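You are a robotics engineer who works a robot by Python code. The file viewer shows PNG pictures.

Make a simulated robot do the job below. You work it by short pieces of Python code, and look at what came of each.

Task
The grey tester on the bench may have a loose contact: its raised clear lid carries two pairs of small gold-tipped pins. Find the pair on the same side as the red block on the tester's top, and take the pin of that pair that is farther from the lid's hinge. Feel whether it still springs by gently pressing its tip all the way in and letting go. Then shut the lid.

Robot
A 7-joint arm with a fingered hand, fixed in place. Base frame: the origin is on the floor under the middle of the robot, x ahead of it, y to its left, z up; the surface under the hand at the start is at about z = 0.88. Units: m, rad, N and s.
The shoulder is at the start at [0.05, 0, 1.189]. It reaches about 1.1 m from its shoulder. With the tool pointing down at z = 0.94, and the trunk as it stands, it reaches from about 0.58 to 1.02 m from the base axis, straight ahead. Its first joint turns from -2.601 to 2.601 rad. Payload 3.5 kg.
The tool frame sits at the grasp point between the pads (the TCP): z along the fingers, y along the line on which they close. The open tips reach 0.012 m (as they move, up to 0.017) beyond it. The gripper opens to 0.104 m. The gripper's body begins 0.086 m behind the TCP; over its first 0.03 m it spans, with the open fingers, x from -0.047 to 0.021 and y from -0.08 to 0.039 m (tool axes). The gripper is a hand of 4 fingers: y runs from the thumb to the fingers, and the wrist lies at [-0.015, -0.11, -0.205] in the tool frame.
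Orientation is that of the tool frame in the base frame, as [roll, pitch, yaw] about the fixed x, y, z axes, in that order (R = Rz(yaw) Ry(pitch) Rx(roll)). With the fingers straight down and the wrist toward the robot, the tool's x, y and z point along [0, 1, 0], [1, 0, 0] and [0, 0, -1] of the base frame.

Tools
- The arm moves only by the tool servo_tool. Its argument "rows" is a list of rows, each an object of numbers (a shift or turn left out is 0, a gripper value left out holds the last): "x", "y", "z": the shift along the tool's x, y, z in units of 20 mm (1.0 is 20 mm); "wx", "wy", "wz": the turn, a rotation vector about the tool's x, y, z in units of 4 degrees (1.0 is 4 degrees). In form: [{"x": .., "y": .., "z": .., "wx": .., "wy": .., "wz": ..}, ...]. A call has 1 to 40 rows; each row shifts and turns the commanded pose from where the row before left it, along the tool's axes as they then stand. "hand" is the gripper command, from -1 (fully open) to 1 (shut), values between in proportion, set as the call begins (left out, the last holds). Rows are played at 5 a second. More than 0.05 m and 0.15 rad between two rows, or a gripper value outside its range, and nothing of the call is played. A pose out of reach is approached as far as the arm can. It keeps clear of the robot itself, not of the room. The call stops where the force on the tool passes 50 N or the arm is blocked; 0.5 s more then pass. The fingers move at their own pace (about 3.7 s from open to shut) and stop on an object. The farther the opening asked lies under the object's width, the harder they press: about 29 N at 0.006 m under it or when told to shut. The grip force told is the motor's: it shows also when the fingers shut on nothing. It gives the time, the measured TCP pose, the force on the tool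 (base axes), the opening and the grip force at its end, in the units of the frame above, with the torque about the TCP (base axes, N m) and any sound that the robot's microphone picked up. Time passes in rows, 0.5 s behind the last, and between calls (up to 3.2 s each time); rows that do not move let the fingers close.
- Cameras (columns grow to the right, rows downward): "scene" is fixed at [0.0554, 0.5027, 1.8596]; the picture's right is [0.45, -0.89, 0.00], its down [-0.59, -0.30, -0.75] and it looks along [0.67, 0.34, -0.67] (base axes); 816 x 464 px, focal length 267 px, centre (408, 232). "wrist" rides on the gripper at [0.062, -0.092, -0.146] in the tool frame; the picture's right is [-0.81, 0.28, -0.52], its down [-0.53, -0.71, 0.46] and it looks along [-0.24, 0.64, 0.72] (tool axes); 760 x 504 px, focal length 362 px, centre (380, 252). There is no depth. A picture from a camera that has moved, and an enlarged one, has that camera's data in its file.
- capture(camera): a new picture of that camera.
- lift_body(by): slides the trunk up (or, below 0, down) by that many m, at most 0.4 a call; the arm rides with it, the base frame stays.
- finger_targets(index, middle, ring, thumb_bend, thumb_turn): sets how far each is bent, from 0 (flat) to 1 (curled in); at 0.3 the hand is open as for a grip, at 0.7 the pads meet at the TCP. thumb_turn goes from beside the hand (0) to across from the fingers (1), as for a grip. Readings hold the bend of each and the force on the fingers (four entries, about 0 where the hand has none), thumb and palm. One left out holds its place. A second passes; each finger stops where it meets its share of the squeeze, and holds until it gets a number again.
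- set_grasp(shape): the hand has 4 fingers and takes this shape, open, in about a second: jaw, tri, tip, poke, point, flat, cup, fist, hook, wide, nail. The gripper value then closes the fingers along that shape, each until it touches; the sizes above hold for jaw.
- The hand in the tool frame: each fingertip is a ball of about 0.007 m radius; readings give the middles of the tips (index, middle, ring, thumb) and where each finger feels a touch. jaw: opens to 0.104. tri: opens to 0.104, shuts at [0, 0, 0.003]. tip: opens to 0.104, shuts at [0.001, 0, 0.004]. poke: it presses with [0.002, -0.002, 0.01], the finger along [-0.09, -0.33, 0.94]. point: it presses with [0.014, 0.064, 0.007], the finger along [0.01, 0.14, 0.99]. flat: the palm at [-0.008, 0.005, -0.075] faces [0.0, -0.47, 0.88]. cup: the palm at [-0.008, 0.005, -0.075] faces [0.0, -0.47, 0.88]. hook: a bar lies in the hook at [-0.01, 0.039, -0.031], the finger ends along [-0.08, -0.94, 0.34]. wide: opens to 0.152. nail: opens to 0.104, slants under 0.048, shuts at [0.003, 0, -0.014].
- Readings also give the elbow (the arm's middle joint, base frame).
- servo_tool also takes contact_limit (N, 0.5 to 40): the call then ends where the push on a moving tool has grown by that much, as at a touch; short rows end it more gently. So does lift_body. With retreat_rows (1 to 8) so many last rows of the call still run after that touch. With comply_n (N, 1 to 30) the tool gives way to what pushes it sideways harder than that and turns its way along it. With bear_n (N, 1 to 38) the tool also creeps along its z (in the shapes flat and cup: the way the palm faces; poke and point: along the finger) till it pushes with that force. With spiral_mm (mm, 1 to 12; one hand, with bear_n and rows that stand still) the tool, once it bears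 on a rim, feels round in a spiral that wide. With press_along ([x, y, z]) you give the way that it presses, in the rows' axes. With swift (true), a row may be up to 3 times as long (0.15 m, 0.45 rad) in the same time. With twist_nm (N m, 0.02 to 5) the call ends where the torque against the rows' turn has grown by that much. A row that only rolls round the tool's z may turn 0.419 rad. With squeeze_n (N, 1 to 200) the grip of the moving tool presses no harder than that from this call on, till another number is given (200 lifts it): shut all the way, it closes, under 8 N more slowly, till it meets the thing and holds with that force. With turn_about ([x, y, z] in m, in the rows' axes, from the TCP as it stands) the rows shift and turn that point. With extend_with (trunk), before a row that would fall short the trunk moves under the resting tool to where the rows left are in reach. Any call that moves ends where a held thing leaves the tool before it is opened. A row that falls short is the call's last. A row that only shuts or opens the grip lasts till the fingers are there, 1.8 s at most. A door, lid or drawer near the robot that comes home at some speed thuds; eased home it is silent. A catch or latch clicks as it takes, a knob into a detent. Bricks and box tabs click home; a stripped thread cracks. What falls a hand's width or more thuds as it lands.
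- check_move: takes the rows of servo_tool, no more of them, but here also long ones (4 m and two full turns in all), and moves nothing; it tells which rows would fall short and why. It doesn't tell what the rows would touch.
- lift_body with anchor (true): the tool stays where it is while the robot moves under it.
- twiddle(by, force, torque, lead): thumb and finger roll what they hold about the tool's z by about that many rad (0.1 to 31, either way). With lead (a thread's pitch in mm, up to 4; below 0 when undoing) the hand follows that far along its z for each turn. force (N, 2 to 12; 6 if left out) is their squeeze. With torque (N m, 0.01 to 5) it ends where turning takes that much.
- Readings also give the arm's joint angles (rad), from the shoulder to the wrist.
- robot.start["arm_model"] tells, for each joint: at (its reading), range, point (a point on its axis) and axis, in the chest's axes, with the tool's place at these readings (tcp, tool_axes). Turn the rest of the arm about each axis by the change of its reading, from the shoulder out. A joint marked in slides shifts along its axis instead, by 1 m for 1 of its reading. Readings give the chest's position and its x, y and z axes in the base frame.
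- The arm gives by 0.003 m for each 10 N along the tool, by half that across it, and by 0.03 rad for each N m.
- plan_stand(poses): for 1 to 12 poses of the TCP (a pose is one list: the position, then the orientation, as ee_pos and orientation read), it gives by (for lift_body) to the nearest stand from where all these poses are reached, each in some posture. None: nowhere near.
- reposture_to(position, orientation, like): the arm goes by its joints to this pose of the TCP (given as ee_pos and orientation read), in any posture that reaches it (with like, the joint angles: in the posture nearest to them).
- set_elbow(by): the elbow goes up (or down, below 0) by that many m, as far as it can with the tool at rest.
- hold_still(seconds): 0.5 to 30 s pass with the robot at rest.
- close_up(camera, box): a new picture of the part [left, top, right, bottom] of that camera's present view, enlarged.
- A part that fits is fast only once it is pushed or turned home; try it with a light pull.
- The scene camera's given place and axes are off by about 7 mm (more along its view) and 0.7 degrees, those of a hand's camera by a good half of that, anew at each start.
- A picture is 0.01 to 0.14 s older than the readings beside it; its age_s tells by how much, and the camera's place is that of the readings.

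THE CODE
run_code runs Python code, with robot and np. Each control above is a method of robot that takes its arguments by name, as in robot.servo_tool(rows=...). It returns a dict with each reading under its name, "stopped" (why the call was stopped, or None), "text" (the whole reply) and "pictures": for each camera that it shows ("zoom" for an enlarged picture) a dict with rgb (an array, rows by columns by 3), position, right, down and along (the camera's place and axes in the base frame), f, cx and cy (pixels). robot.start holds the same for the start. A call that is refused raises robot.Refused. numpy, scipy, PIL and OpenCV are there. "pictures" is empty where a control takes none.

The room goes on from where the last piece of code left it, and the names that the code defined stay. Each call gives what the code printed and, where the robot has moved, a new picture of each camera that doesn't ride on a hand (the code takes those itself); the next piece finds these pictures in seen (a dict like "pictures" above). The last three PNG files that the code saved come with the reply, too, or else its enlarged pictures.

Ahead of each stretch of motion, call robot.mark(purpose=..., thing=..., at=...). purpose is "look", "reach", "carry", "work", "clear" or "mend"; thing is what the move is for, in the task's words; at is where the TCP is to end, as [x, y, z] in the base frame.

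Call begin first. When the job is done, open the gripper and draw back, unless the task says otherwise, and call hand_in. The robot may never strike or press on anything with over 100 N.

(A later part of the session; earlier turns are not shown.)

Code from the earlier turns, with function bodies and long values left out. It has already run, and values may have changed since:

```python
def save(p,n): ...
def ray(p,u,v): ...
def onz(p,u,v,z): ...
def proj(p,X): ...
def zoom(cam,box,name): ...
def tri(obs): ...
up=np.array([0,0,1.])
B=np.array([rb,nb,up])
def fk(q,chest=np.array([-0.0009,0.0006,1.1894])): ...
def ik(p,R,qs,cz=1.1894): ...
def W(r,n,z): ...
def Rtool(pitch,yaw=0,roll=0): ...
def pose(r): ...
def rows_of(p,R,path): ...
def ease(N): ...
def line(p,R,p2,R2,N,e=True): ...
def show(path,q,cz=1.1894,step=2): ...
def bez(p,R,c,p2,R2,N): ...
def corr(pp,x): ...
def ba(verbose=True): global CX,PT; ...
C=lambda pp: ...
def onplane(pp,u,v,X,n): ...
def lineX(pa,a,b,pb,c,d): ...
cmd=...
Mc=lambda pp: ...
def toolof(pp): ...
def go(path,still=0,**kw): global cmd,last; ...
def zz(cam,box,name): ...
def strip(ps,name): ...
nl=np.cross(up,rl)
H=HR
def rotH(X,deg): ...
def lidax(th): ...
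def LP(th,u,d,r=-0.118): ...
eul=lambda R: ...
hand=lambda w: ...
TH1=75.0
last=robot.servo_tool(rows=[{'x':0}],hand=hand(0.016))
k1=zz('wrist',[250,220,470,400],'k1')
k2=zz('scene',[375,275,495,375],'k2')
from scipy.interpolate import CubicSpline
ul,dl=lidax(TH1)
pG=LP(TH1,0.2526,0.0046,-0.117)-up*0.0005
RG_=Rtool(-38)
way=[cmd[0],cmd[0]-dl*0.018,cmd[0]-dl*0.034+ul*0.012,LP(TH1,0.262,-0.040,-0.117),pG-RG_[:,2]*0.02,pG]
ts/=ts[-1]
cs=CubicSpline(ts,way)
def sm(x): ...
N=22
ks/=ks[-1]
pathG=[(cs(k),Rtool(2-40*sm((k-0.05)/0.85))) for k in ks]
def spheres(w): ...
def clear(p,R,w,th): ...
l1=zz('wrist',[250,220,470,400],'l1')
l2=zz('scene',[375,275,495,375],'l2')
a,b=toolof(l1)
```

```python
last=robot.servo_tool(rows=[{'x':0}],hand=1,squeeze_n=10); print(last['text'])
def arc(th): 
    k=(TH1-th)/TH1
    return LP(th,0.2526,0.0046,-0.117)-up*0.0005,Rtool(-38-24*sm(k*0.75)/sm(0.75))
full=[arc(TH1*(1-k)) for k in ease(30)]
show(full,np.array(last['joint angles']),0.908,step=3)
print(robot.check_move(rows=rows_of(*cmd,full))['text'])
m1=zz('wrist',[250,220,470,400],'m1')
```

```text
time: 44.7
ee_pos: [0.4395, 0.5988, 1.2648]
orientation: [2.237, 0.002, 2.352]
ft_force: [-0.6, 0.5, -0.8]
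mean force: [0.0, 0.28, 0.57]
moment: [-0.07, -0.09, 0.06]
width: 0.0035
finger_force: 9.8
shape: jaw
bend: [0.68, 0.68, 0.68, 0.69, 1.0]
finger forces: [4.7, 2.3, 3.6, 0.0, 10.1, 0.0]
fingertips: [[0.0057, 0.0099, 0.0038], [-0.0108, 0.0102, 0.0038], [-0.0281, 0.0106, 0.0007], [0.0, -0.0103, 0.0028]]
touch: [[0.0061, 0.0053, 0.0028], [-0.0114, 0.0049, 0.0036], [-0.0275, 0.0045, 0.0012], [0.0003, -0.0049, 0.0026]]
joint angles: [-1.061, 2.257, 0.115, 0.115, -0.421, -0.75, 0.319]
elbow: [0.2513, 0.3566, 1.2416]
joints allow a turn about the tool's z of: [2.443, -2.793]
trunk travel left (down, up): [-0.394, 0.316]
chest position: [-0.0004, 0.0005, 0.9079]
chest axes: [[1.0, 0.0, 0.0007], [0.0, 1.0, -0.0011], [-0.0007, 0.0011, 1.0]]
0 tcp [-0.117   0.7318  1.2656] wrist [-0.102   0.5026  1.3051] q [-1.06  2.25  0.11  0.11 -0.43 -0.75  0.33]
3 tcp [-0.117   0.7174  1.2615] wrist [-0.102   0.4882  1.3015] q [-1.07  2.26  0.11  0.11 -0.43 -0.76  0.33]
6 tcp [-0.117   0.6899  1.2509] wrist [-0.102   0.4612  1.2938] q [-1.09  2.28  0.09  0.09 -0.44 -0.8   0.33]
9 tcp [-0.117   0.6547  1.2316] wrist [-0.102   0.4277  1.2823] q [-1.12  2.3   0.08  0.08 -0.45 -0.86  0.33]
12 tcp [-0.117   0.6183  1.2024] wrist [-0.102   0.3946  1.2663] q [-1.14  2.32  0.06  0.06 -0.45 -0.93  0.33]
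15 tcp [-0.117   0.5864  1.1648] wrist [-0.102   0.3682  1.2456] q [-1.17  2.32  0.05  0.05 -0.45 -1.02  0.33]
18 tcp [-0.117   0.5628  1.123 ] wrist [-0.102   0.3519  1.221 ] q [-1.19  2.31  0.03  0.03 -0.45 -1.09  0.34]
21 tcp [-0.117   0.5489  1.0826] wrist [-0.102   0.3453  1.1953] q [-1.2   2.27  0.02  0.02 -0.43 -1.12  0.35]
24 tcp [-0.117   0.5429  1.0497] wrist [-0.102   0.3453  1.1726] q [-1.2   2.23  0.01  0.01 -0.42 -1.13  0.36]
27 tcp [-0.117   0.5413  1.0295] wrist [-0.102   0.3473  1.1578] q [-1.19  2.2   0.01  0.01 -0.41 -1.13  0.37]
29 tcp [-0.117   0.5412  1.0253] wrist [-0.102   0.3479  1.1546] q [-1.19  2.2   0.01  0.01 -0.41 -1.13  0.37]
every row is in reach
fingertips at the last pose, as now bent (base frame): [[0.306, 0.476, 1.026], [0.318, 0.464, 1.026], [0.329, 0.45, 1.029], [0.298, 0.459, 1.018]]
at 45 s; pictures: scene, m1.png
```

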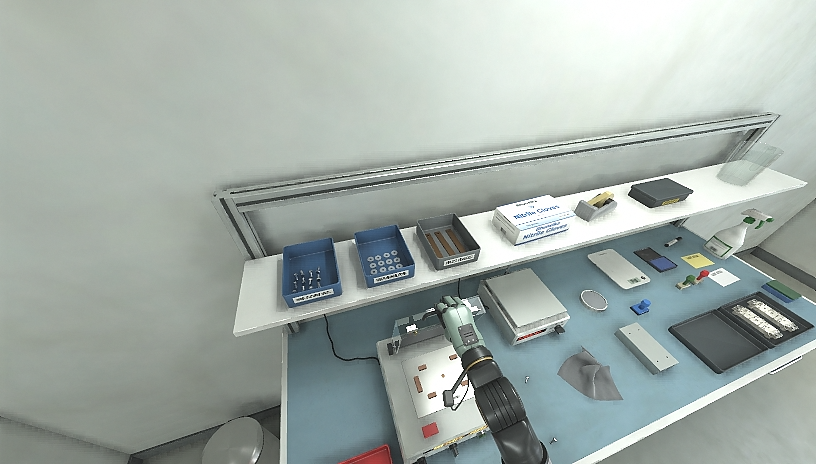

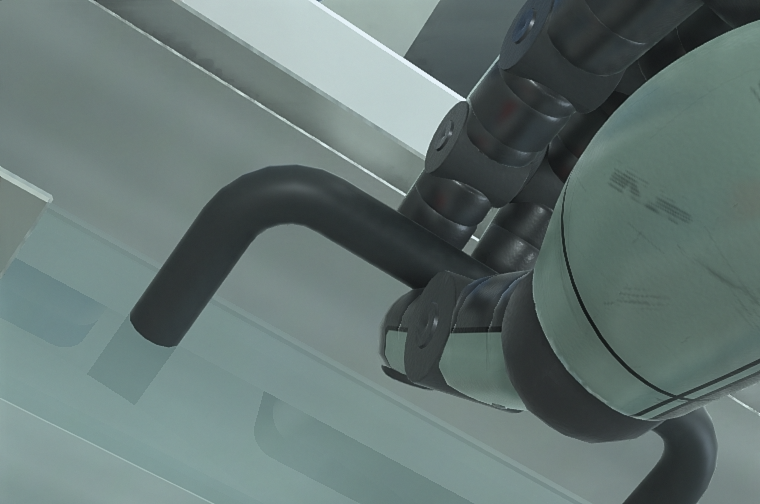

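```python
robot.mark(purpose='work',thing='shut the lid',at=arc(0)[0].tolist())
def trap(N,a=3.0):
    ks=np.cumsum(np.minimum(np.minimum(np.arange(1,N+1),np.arange(N,0,-1)),a));return ks/ks[-1]
go([arc(75-38*k) for k in trap(16)]); print(last['text'])
n1=zz('wrist',[250,220,470,400],'n1'); n2=zz('scene',[365,300,525,464],'n2')
```

```text
t 48.3 stop None tcp [-0.1153  0.5963  1.1772] err [0.0017 0.0015 0.0008] F [0.6138 4.3166 1.2   ] ff [3.6, 1.7, 3.6, 0.1, 10.1, 0.0] w 0.003 9.6
time: 48.3
ee_pos: [0.3428, 0.5014, 1.1772]
orientation: [2.392, 0.004, 2.352]
ft_force: [3.5, 2.6, 1.2]
moment: [-0.04, -0.13, 0.04]
width: 0.003
finger_force: 9.6
shape: jaw
bend: [0.7, 0.69, 0.68, 0.7, 1.0]
finger forces: [3.6, 1.7, 3.6, 0.1, 10.1, 0.0]
fingertips: [[0.0053, 0.0083, 0.0039], [-0.0123, 0.0083, 0.0039], [-0.0284, 0.0086, 0.001], [0.0, -0.0103, 0.0028]]
touch: [[0.0048, 0.0041, 0.0011], [-0.0108, 0.0038, 0.0008], [-0.0277, 0.0048, 0.0005], [-0.0003, -0.0049, 0.0013]]
joint angles: [-1.157, 2.325, 0.051, 0.051, -0.449, -0.991, 0.323]
elbow: [0.168, 0.2682, 1.1861]
joints allow a turn about the tool's z of: [1.745, -2.443]
trunk travel left (down, up): [-0.394, 0.316]
chest position: [-0.0001, 0.0007, 0.9079]
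chest axes: [[1.0, 0.0, 0.0003], [0.0, 1.0, -0.0013], [-0.0003, 0.0013, 1.0]]
at 48 s; pictures: scene, n1.png, n2.png
```

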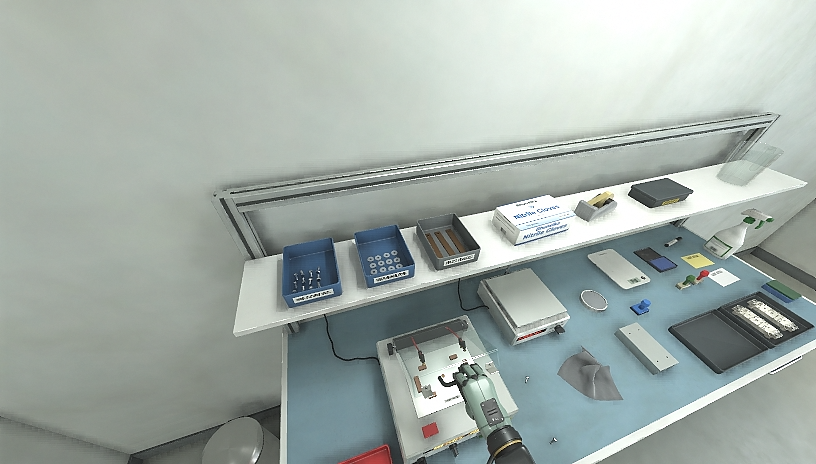

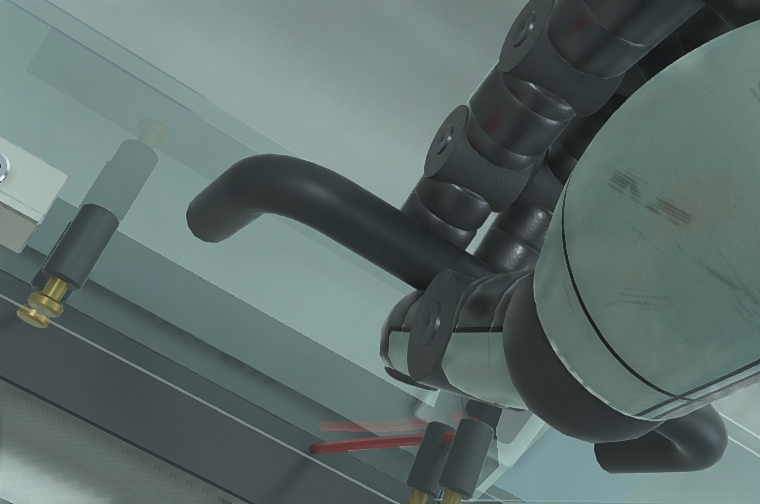

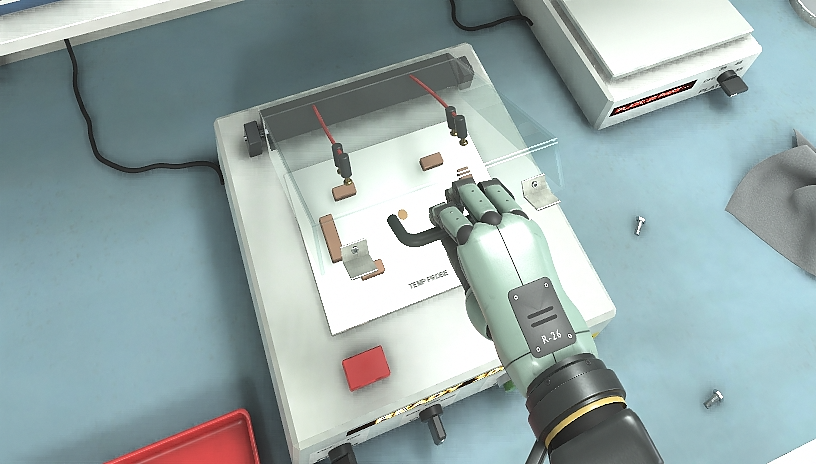

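```python
def arc2(th,dr):
    p,R=arc(th);return p+lidax(th)[0]*dr,R
go([arc2(37-32.5*k,-0.0012*min(1,2*k)) for k in trap(16,4)]); print(last['text'])
o1=robot.capture(camera='wrist')['pictures']['wrist']; o1['cam']='w'; save(o1,'o1.png'); o2=zz('scene',[365,300,525,464],'o2'); o3=zz('wrist',[200,220,460,420],'o3')
```

```text
t 52.0 stop None tcp [-0.1165  0.5439  1.045 ] err [0.0005 0.0004 0.    ] F [ 1.0544  1.2076 -1.1   ] ff [3.5, 0.5, 2.5, 0.0, 5.2, 0.0] w 0.0018 10.1
time: 52.0
ee_pos: [0.3047, 0.4654, 1.045]
orientation: [2.63, 0.002, 2.352]
ft_force: [1.6, 0.1, -1.1]
moment: [0.0, -0.01, 0.08]
width: 0.0018
finger_force: 10.1
shape: jaw
bend: [0.7, 0.7, 0.69, 0.71, 1.0]
finger forces: [3.5, 0.5, 2.5, 0.0, 5.2, 0.0]
fingertips: [[0.006, 0.0064, 0.0028], [-0.0097, 0.0072, 0.0032], [-0.0279, 0.0082, -0.0007], [-0.0003, -0.0036, 0.0014]]
touch: [[0.0049, 0.0051, -0.0034], [-0.0099, 0.0045, -0.004], [-0.028, 0.0068, -0.0052], [0.0014, -0.0006, -0.0042]]
joint angles: [-1.189, 2.229, 0.014, 0.014, -0.41, -1.138, 0.353]
elbow: [0.146, 0.2413, 1.1095]
joints allow a turn about the tool's z of: [1.571, -1.571]
trunk travel left (down, up): [-0.394, 0.316]
chest position: [-0.0004, 0.0003, 0.908]
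chest axes: [[1.0, 0.0, 0.0007], [0.0, 1.0, -0.0009], [-0.0007, 0.0009, 1.0]]
at 52 s; pictures: scene, o1.png, o2.png, o3.png
```

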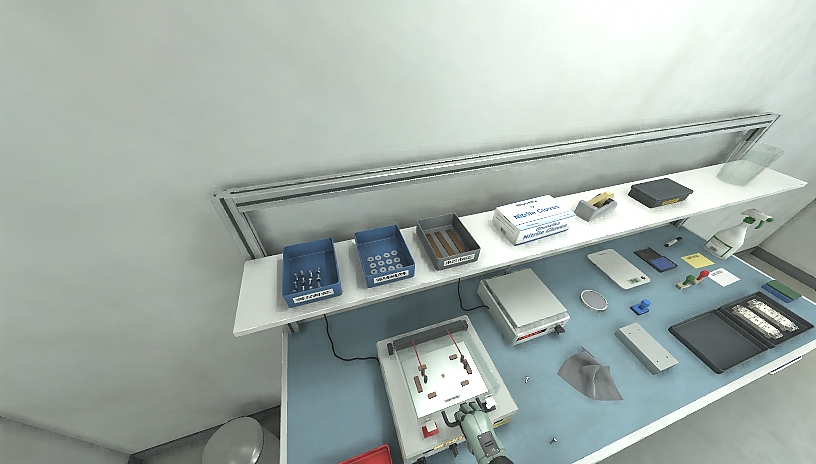

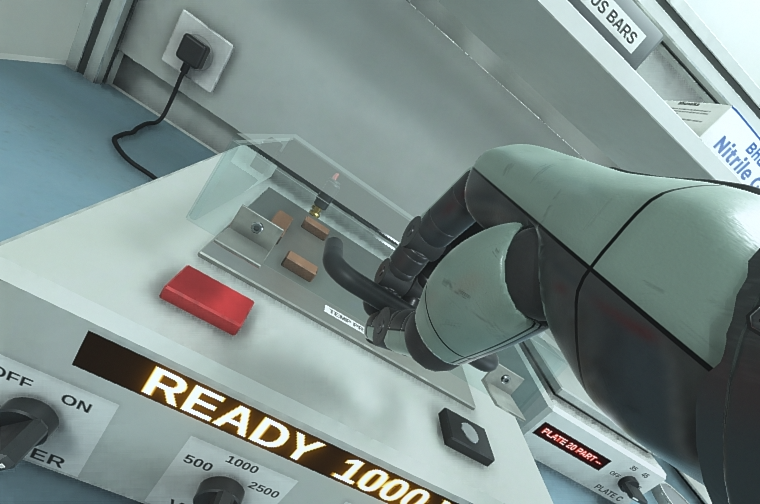

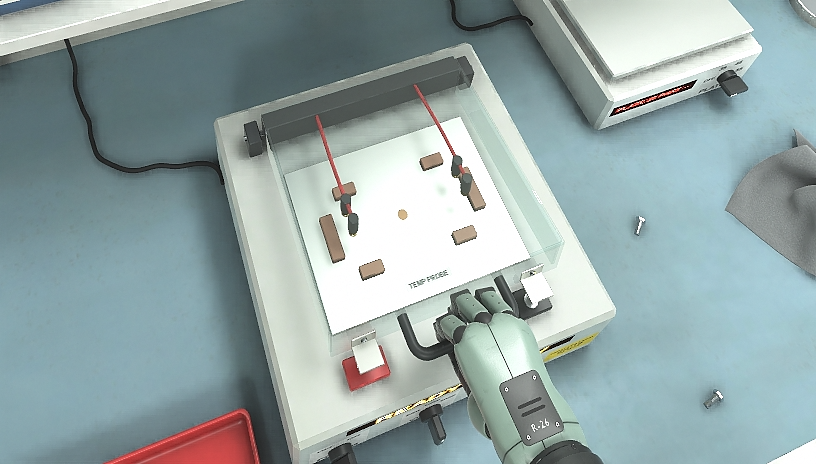

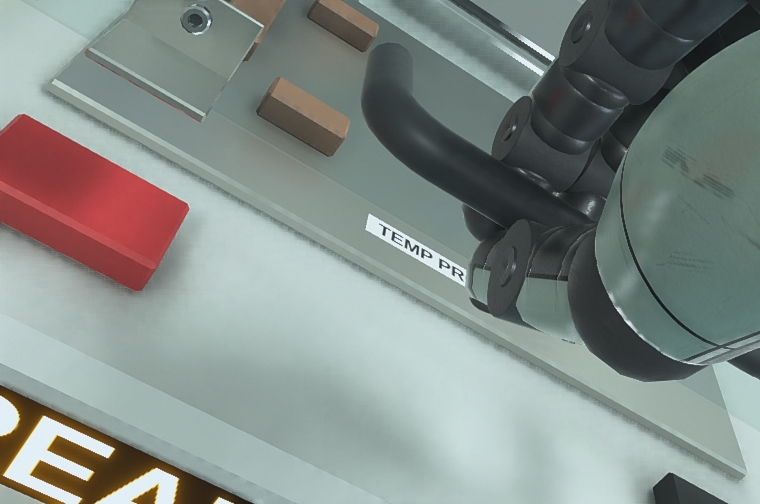

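```python
for t in (5,6,7): print(t,[proj(C(o3),rotH(PT[n],t-95.7)).round() for n in ('tabTL','tabTR','postL')],[proj(C(o2),rotH(PT[n],t-95.7)).round() for n in ('tabTL','tabTR','postL')])
for n,o in dict(redBL=[(C(o3),23,115),(C(zb),249,289)],redBR=[(C(o3),187,205),(C(zb),314,264)],redFR=[(C(o3),156,261),(C(zb),329,311)],plateFL=[(C(o3),54,79),(C(zb),231,244)],tabTR=[(C(o3),202,121),(C(o2),384,365)],tabTL=[(C(o3),86,54),(C(o2),359,374)]).items():
    X,e=tri(o);print(n,B@X,e)
for t in (0,0.5,-0.5): print(t,B@rotH(PT['tabTR'],t-95.7),B@rotH(PT['rimTL'],t-95.7))
a,b=toolof(o3);print(B@a,b.T@(LP(6,0.2526,0.0046,-0.117)-a))
```

```text
5 [array([78., 79.]), array([192., 144.]), array([378.,  84.])] [array([359., 372.]), array([383., 363.]), array([401., 316.])]
6 [array([88., 62.]), array([203., 127.]), array([388.,  70.])] [array([360., 371.]), array([384., 361.]), array([401., 314.])]
7 [array([99., 44.]), array([214., 111.]), array([398.,  55.])] [array([360., 369.]), array([384., 360.]), array([401., 312.])]
redBL [-0.2111  0.5702  0.9993] [0.0002, 0.0002]
redBR [-0.1728  0.5698  0.9999] [0.0002, 0.0002]
redFR [-0.1731  0.547   1.0015] [0.0001, 0.0001]
plateFL [-0.2132  0.5941  0.995 ] [0.0001, 0.0001]
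tabTR [-0.1804  0.5496  1.0319] [0.0003, 0.0003]
tabTL [-0.2039  0.5505  1.0311] [0.0006, 0.0006]
0 [-0.1793  0.5532  1.0038] [-0.2228  0.5768  0.9972]
0.5 [-0.1793  0.5531  1.0058] [-0.2228  0.5766  0.9991]
-0.5 [-0.1793  0.5534  1.0017] [-0.2228  0.5771  0.9954]
[-0.1175  0.545   1.0459] [-0.0005  0.0014 -0.0064]
at 52 s; pictures: none, as the robot has not moved
```

```python
pS,RS=cmd; b0=LP(6.5,0.2526,0.0046,-0.117)
ths=[6.2,5.6,4.8,4.0,3.2,2.5,1.9,1.4,1.0,0.7,0.4,0.15,-0.1,-0.35,-0.6,-0.8]
path=[(pS+LP(t,0.2526,0.0046,-0.117)-b0,RS) for t in ths]
c=robot.check_move(rows=rows_of(*cmd,path)); print(c['text'])
if 'every row' in c['text']:
    robot.mark(purpose='work',thing='shut the lid',at=path[-1][0].tolist())
    go(path,contact_limit=6); print(last['text'])
    p1=robot.capture(camera='wrist')['pictures']['wrist']; p1['cam']='w'; save(p1,'p1.png'); p3=zz('wrist',[140,200,420,380],'p3'); p2=zz('scene',[365,300,525,464],'p2')
```

```text
every row is in reach
fingertips at the last pose, as now bent (base frame): [[0.304, 0.473, 1.014], [0.315, 0.462, 1.014], [0.328, 0.449, 1.017], [0.301, 0.462, 1.009]]
t 55.5 stop None tcp [-0.1165  0.5419  1.0138] err [0.0005 0.0005 0.0009] F [ 0.7663  2.1961 -0.8   ] ff [0.1, 0.0, 2.1, 0.1, 5.9, 0.0] w 0.0001 10.1
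time: 55.5
ee_pos: [0.3032, 0.464, 1.0138]
orientation: [2.63, 0.001, 2.353]
ft_force: [2.1, 1.0, -0.8]
moment: [-0.03, 0.04, 0.04]
width: 0.0001
finger_force: 10.1
shape: jaw
bend: [0.7, 0.71, 0.7, 0.7, 1.0]
finger forces: [0.1, 0.0, 2.1, 0.1, 5.9, 0.0]
fingertips: [[0.0056, 0.006, 0.0034], [-0.01, 0.0053, 0.0021], [-0.0286, 0.0079, -0.001], [-0.0003, -0.0036, 0.0014]]
touch: [-, -, [-0.0283, 0.0071, -0.0059], [0.0022, 0.0001, -0.0029]]
joint angles: [-1.19, 2.169, 0.005, 0.005, -0.426, -1.086, 0.382]
elbow: [0.1439, 0.2378, 1.0847]
joints allow a turn about the tool's z of: [1.571, 0.0]
trunk travel left (down, up): [-0.394, 0.316]
chest position: [-0.0004, 0.0004, 0.908]
chest axes: [[1.0, 0.0, 0.0007], [0.0, 1.0, -0.001], [-0.0007, 0.001, 1.0]]
heard: click
at 55 s; pictures: scene, p1.png, p3.png, p2.png
```

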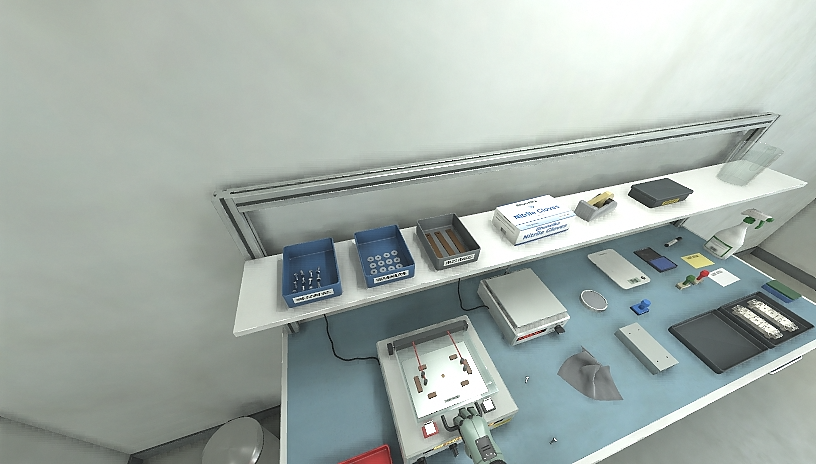

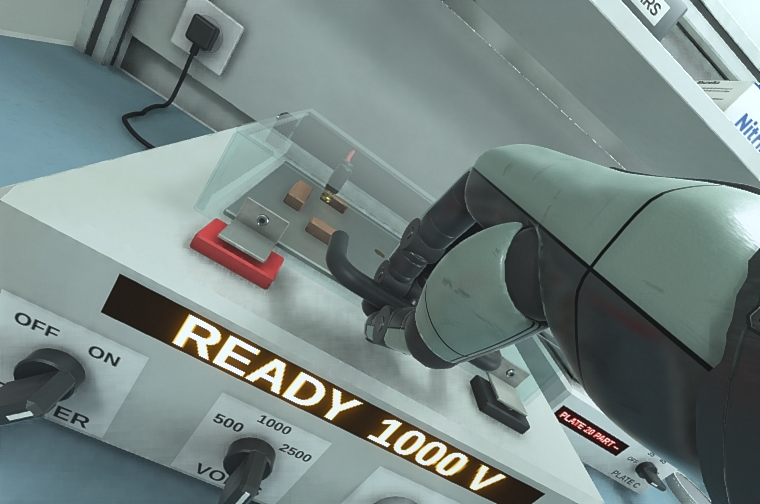

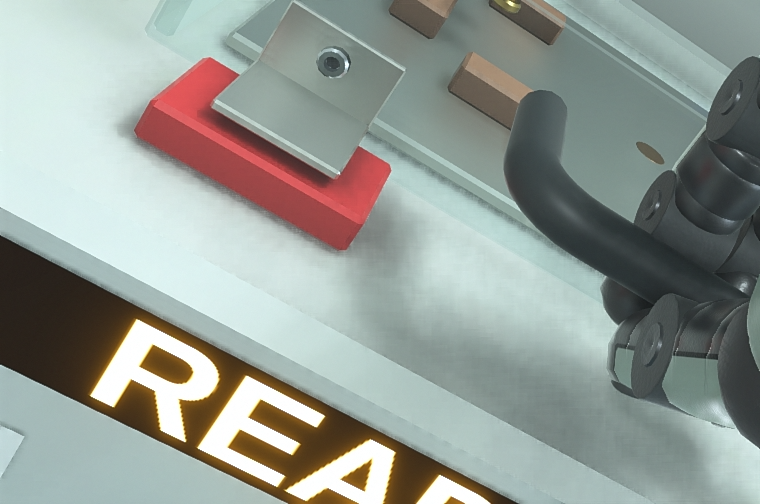

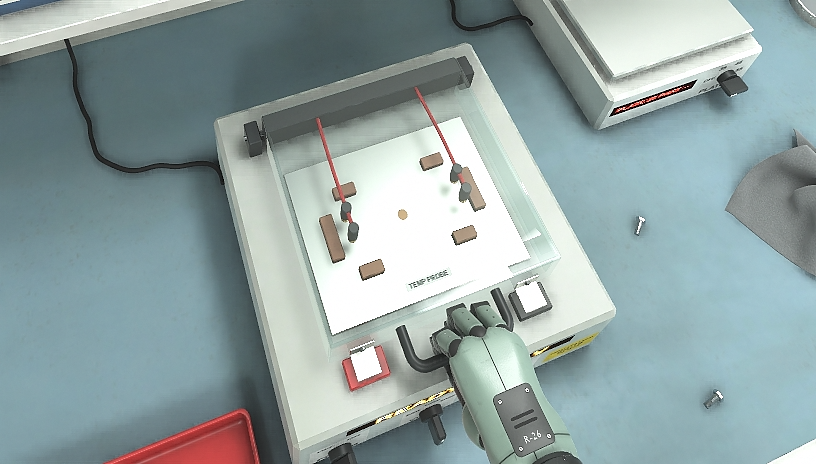

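```python
q1=zz('wrist',[450,350,560,440],'q1'); q2=zz('wrist',[175,170,305,295],'q2')
for t in (-0.5,0,0.5,1): print(t,[proj(C(p3),rotH(PT[n],t-95.7)).round() for n in ('tabTL','tabTR','postL')])
print(B@tri([(C(p3),338,179),(C(p2),381,373)])[0],B@tri([(C(p3),360,220),(C(zb),329,311)])[0],B@tri([(C(p3),390,166),(C(zb),314,264)])[0])
```

```text
-0.5 [array([215., 106.]), array([337., 177.]), array([540., 111.])]
0 [array([220.,  97.]), array([343., 168.]), array([546., 104.])]
0.5 [array([225.,  87.]), array([348., 160.]), array([551.,  97.])]
1 [array([230.,  78.]), array([354., 151.]), array([556.,  89.])]
[-0.18    0.5499  1.0031] [-0.1726  0.5473  1.0001] [-0.1723  0.5698  1.    ]
at 55 s; pictures: q1.png, q2.png
```

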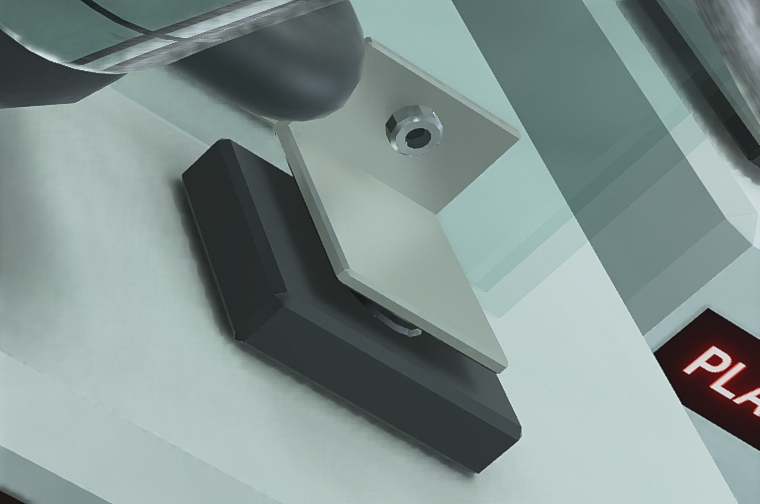

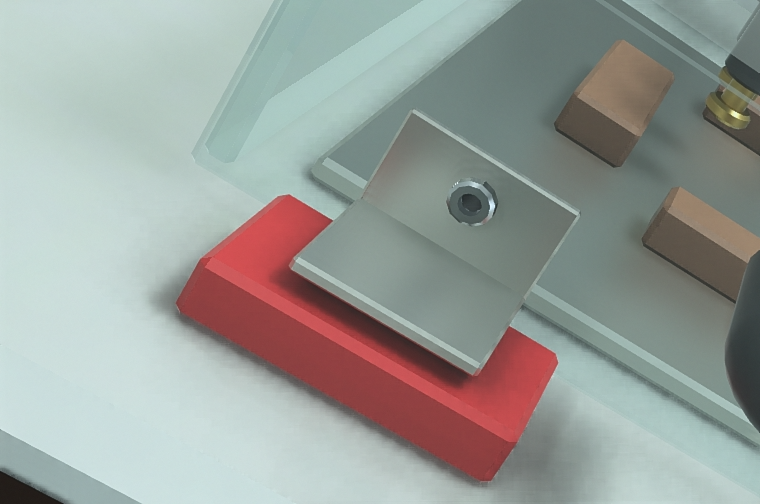

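```python
print('bar',lineX(p2,(420,366),(445,360),p3,(580,222),(680,280)))
print('post',B@tri([(C(p3),543,108),(C(p2),401,330)])[0])
a,b=toolof(p3);print('tool',B@a,'cmd',B@cmd[0])
pS,RS=cmd
pO=pS-nl*0.0045+up*0.003
pF=W(-0.10,0.535,1.15);RF=Rtool(-55)
pa1=line(pS,RS,pO,RS,4)
pa2=bez(pO,RS,pO+up*0.07,pF,RF,14)
show(pa1+pa2,np.array(last['joint angles']),0.908,step=3)
for p,R in pa1[-1:]+pa2[:7]: print(clear(p+nl*0.002,R,0.023,-0.4))
print(robot.check_move(rows=rows_of(*cmd,pa1+pa2))['text'])
```

```text
bar [array([-0.143 ,  0.5393,  1.0254]), array([-0.1241,  0.5367,  1.0272])]
post [-0.1544  0.5705  1.027 ]
tool [-0.1171  0.5432  1.0149] cmd [-0.117   0.5414  1.0129]
0 tcp [-0.117   0.5407  1.0134] wrist [-0.102   0.3439  1.1375] q [-1.2   2.17  0.    0.   -0.43 -1.08  0.39]
3 tcp [-0.117   0.5369  1.0159] wrist [-0.102   0.3401  1.1401] q [-1.2   2.18  0.    0.   -0.44 -1.09  0.39]
6 tcp [-0.1167  0.5368  1.0323] wrist [-0.1017  0.3387  1.1543] q [-1.2   2.21  0.01  0.01 -0.44 -1.11  0.38]
9 tcp [-0.1144  0.5366  1.0701] wrist [-0.0994  0.3353  1.1868] q [-1.2   2.27  0.02  0.02 -0.43 -1.14  0.35]
12 tcp [-0.1085  0.5359  1.1121] wrist [-0.0935  0.3312  1.2227] q [-1.19  2.34  0.02  0.02 -0.42 -1.18  0.31]
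15 tcp [-0.1018  0.5352  1.1429] wrist [-0.0868  0.3281  1.2488] q [-1.17  2.39  0.03  0.03 -0.4  -1.19  0.28]
17 tcp [-0.1    0.535  1.15 ] wrist [-0.085   0.3273  1.2548] q [-1.17  2.4   0.03  0.03 -0.4  -1.2   0.28]
[0.0048 0.0033]
[0.0048 0.0031]
[0.0048 0.004 ]
[0.0055 0.0036]
[0.0119 0.0048]
[0.0168 0.0126]
[0.027  0.0241]
[0.0397 0.0373]
every row is in reach
fingertips at the last pose, as now bent (base frame): [[0.311, 0.457, 1.151], [0.321, 0.444, 1.152], [0.334, 0.432, 1.156], [0.309, 0.446, 1.146]]
at 55 s; pictures: scene
```

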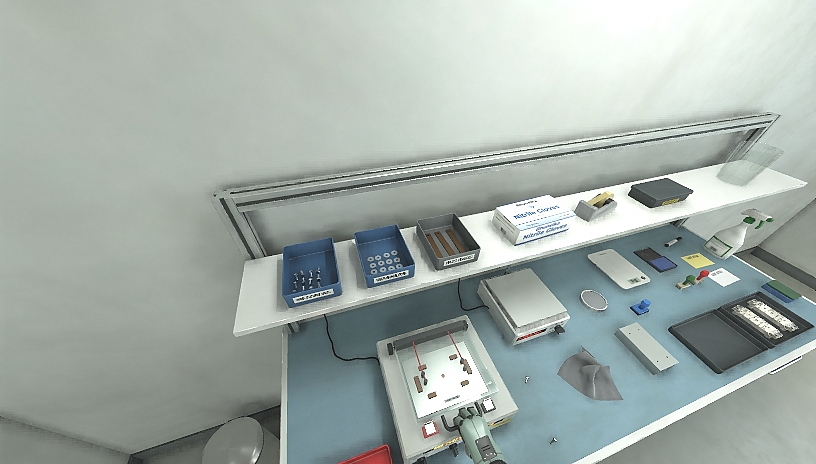

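```python
pO=pS-nl*0.0065+up*0.0035
pa1=[(pS-nl*0.0065*k+up*0.0035*k**2,RS) for k in (0.05,0.2,0.45,0.75,1.0)]
c=robot.check_move(rows=rows_of(*cmd,pa1)); print(c['text'])
if 'every row' in c['text']:
    robot.mark(purpose='clear',thing="let go of the lid's handle",at=pF.tolist())
    go(pa1,hand=hand(0.024)); print(last['text'])
    r1=zz('wrist',[440,340,560,440],'r1'); r3=zz('wrist',[160,190,460,380],'r3'); r2=zz('scene',[405,385,505,455],'r2')
```

```text
every row is in reach
fingertips at the last pose, as now bent (base frame): [[0.299, 0.469, 1.016], [0.309, 0.456, 1.017], [0.323, 0.444, 1.021], [0.297, 0.457, 1.013]]
t 58.2 stop None tcp [-0.1167  0.5374  1.0181] err [0.0003 0.0025 0.0017] F [-0.0733  0.4946  0.8   ] ff [0.0, 0.0, 0.0, 0.0, 0.1, 0.0] w 0.0246 0.0
time: 58.2
ee_pos: [0.2999, 0.4609, 1.0181]
orientation: [2.63, 0.002, 2.35]
ft_force: [0.3, 0.4, 0.8]
moment: [0.03, -0.06, -0.05]
width: 0.0246
finger_force: 0.0
shape: jaw
bend: [0.61, 0.61, 0.61, 0.61, 1.0]
finger forces: [0.0, 0.0, 0.0, 0.0, 0.1, 0.0]
fingertips: [[0.006, 0.0187, 0.0039], [-0.0111, 0.0192, 0.0036], [-0.0281, 0.0196, 0.0005], [-0.0008, -0.0202, 0.0028]]
joint angles: [-1.201, 2.185, 0.003, 0.003, -0.433, -1.103, 0.384]
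elbow: [0.1412, 0.2345, 1.0828]
joints allow a turn about the tool's z of: [1.571, 0.0]
trunk travel left (down, up): [-0.394, 0.316]
chest position: [-0.0006, 0.0003, 0.908]
chest axes: [[1.0, 0.0, 0.0009], [0.0, 1.0, -0.0009], [-0.0009, 0.0009, 1.0]]
at 58 s; pictures: scene, r1.png, r3.png, r2.png
```

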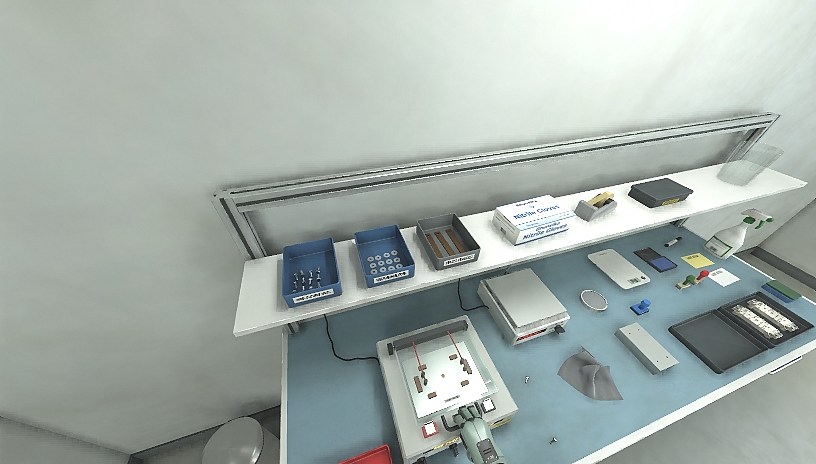

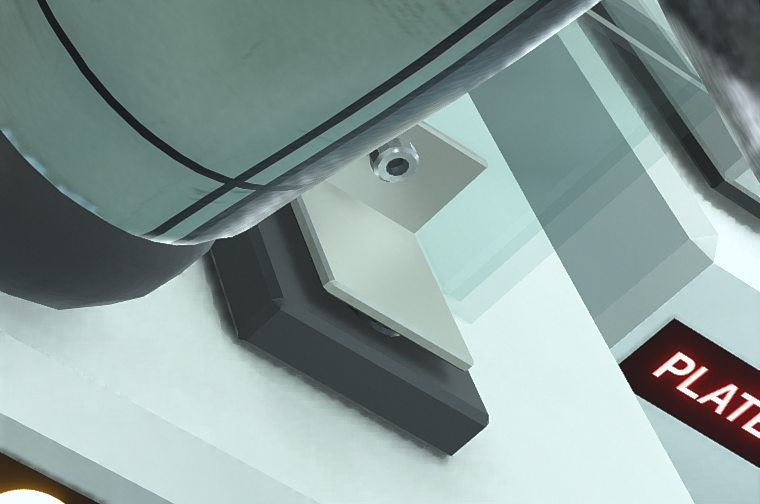

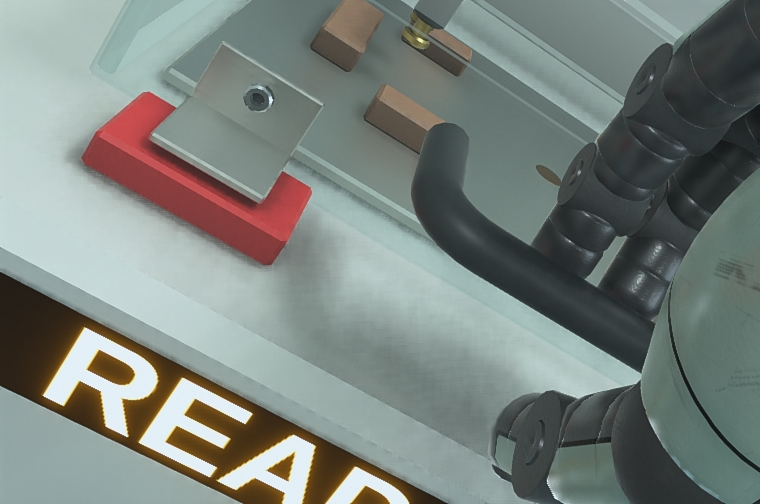

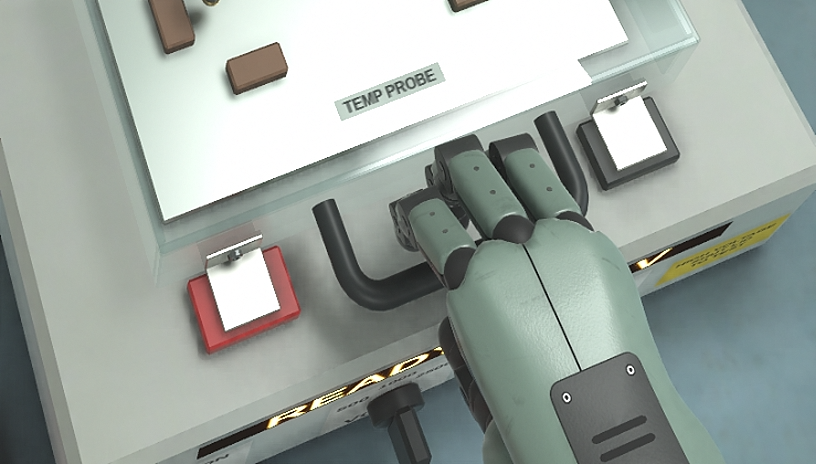

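```python
a,b=toolof(r3)
X=lineX(r2,(385,294),(435,279),r3,(520,277),(620,332));print(X,B@a)
for i in (0,1,2,3): print(B@(a+b@np.array(last['fingertips'][i])))
print('post',B@tri([(C(r3),447,140),(C(r2),324,208)])[0],'tab',B@tri([(C(r3),260,203),(C(r2),279,311)])[0],'red',B@tri([(C(r3),284,241),(C(zb),329,311)])[0])
print('mDIP',B@(a+b@np.array([-0.011,0.031,-0.0056])))
```

```text
[array([-0.1326,  0.5378,  1.0231]), array([-0.1109,  0.5358,  1.0252])] [-0.1173  0.5363  1.0191]
[-0.1233  0.5545  1.0248]
[-0.1062  0.5548  1.0254]
[-0.0892  0.5537  1.0283]
[-0.1164  0.52    1.0068]
post [-0.1541  0.5716  1.0251] tab [-0.1799  0.5499  1.0016] red [-0.1721  0.5476  0.9984]
mDIP [-0.1064  0.5606  1.0392]
at 58 s; pictures: none, as the robot has not moved
```

```python
pM=pO-nl*0.003+up*0.05
pF=W(-0.02,0.535,1.15);RF=Rtool(-42)
pa2=[(pO-nl*0.003*min(1,k*1.6)+up*0.05*k,RS) for k in (0.04,0.13,0.28,0.48,0.73,1.0)]
for pF,RF in [(W(-0.12,0.53,1.15),Rtool(-50))]:
    pa3=line(pM,RS,pF,RF,13)
show(pa2+pa3,np.array(last['joint angles']),0.908,step=3)
c=robot.check_move(rows=rows_of(*cmd,pa2+pa3)); print(c['text'])
if 'every row' in c['text']:
    robot.mark(purpose='clear',thing='draw back from the shut lid',at=pF.tolist())
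    go(pa2)
    if not last['stopped'] and max(last['finger forces'])<0.5:
        go(pa3,hand=-1)
    print(last['text'])
    t1=robot.capture(camera='wrist')['pictures']['wrist']; save(t1,'t1.png'); t2=zz('scene',[405,385,505,455],'t2'); t3=zz('scene',[360,270,540,464],'t3')
```

```text
0 tcp [-0.117   0.5347  1.0184] wrist [-0.102   0.3379  1.1426] q [-1.2   2.18  0.    0.   -0.44 -1.1   0.39]
3 tcp [-0.117   0.5326  1.0404] wrist [-0.102   0.3358  1.1646] q [-1.21  2.23  0.01  0.01 -0.43 -1.14  0.37]
6 tcp [-0.117   0.5318  1.0678] wrist [-0.102   0.3347  1.1914] q [-1.21  2.28  0.02  0.02 -0.42 -1.19  0.35]
9 tcp [-0.1176  0.5314  1.0853] wrist [-0.1026  0.3298  1.2012] q [-1.22  2.3   0.02  0.02 -0.44 -1.17  0.35]
12 tcp [-0.1187  0.5308  1.113 ] wrist [-0.1037  0.3225  1.2165] q [-1.23  2.34  0.02  0.02 -0.47 -1.15  0.35]
15 tcp [-0.1196  0.5303  1.1387] wrist [-0.1046  0.3164  1.2303] q [-1.24  2.37  0.02  0.02 -0.5  -1.13  0.35]
18 tcp [-0.12  0.53  1.15] wrist [-0.105   0.314   1.2363] q [-1.25  2.38  0.03  0.03 -0.51 -1.12  0.35]
every row is in reach
fingertips at the last pose, as now bent (base frame): [[0.301, 0.474, 1.159], [0.313, 0.462, 1.159], [0.323, 0.449, 1.163], [0.283, 0.449, 1.135]]
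t 59.9 stop None tcp [-0.1166  0.5309  1.0665] err [ 0.0004 -0.0009  0.0001] F [-0.0007  0.1414 -0.4   ] ff [0.0, 0.0, 0.0, 0.0, 0.1, 0.0] w 0.0246 0.0
t 62.8 stop None tcp [-0.1192  0.5305  1.1506] err [0.0008 0.0005 0.0006] F [ 0.3539 -0.0689  0.4   ] ff [0.0, 0.0, 0.0, 0.1, 0.0, 0.0] w 0.0977 0.0
time: 62.8
ee_pos: [0.2932, 0.4579, 1.1506]
orientation: [2.444, 0.002, 2.351]
ft_force: [0.2, -0.3, 0.4]
moment: [0.0, 0.0, -0.03]
width: 0.0977
finger_force: 0.0
shape: jaw
bend: [0.3, 0.3, 0.3, 0.34, 0.97]
finger forces: [0.0, 0.0, 0.0, 0.1, 0.0, 0.0]
fingertips: [[0.0058, 0.0581, 0.0034], [-0.0118, 0.0591, 0.004], [-0.0273, 0.0602, 0.0008], [-0.0001, -0.0604, 0.0006]]
joint angles: [-1.241, 2.386, 0.026, 0.026, -0.504, -1.122, 0.346]
elbow: [0.1272, 0.2272, 1.1631]
joints allow a turn about the tool's z of: [1.571, -1.571]
trunk travel left (down, up): [-0.394, 0.316]
chest position: [-0.0006, 0.0003, 0.908]
chest axes: [[1.0, 0.0, 0.0009], [0.0, 1.0, -0.0009], [-0.0009, 0.0009, 1.0]]
at 63 s; pictures: scene, t1.png, t2.png, t3.png
```

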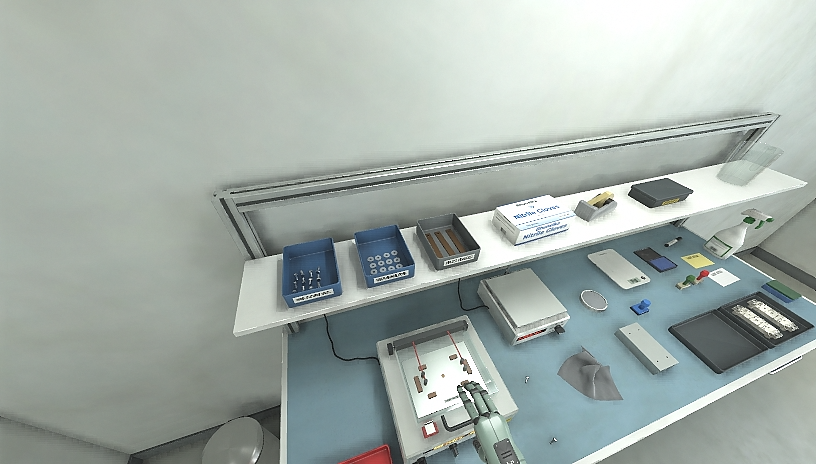

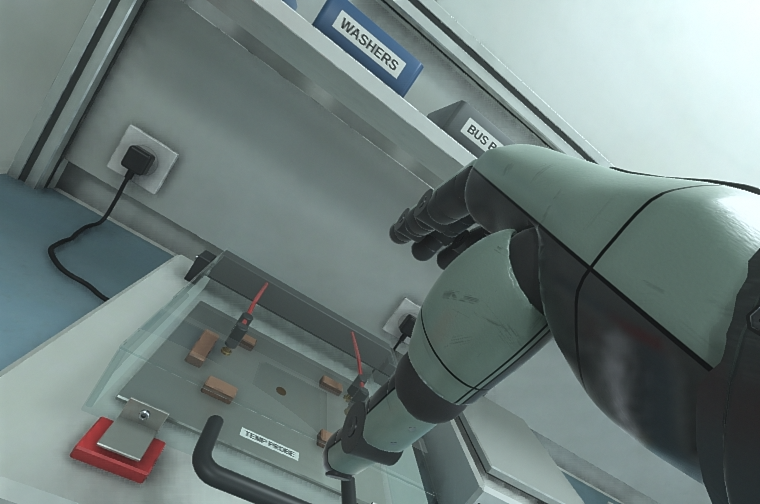

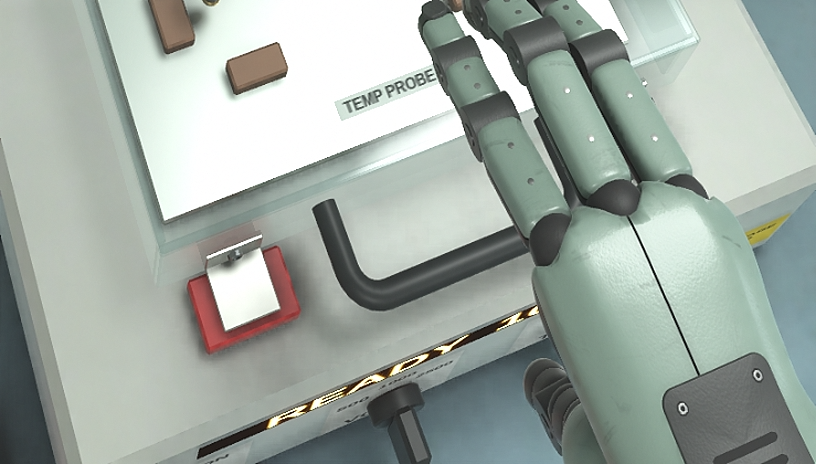

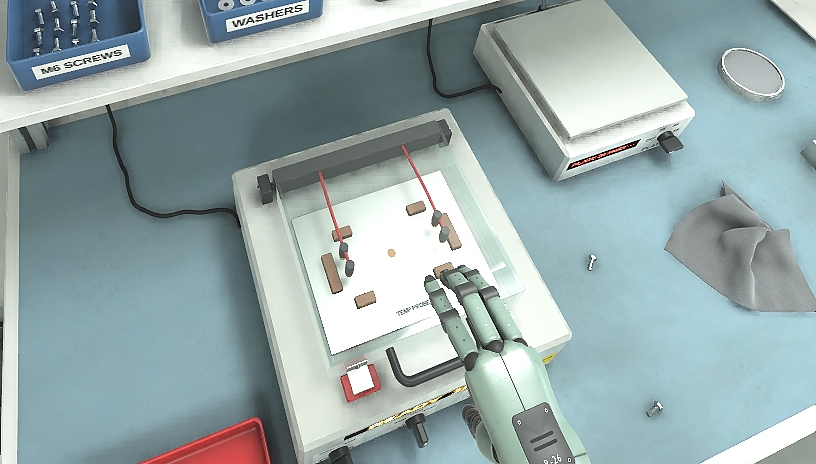

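Request:
hand_in()

```text
Handed in.
```

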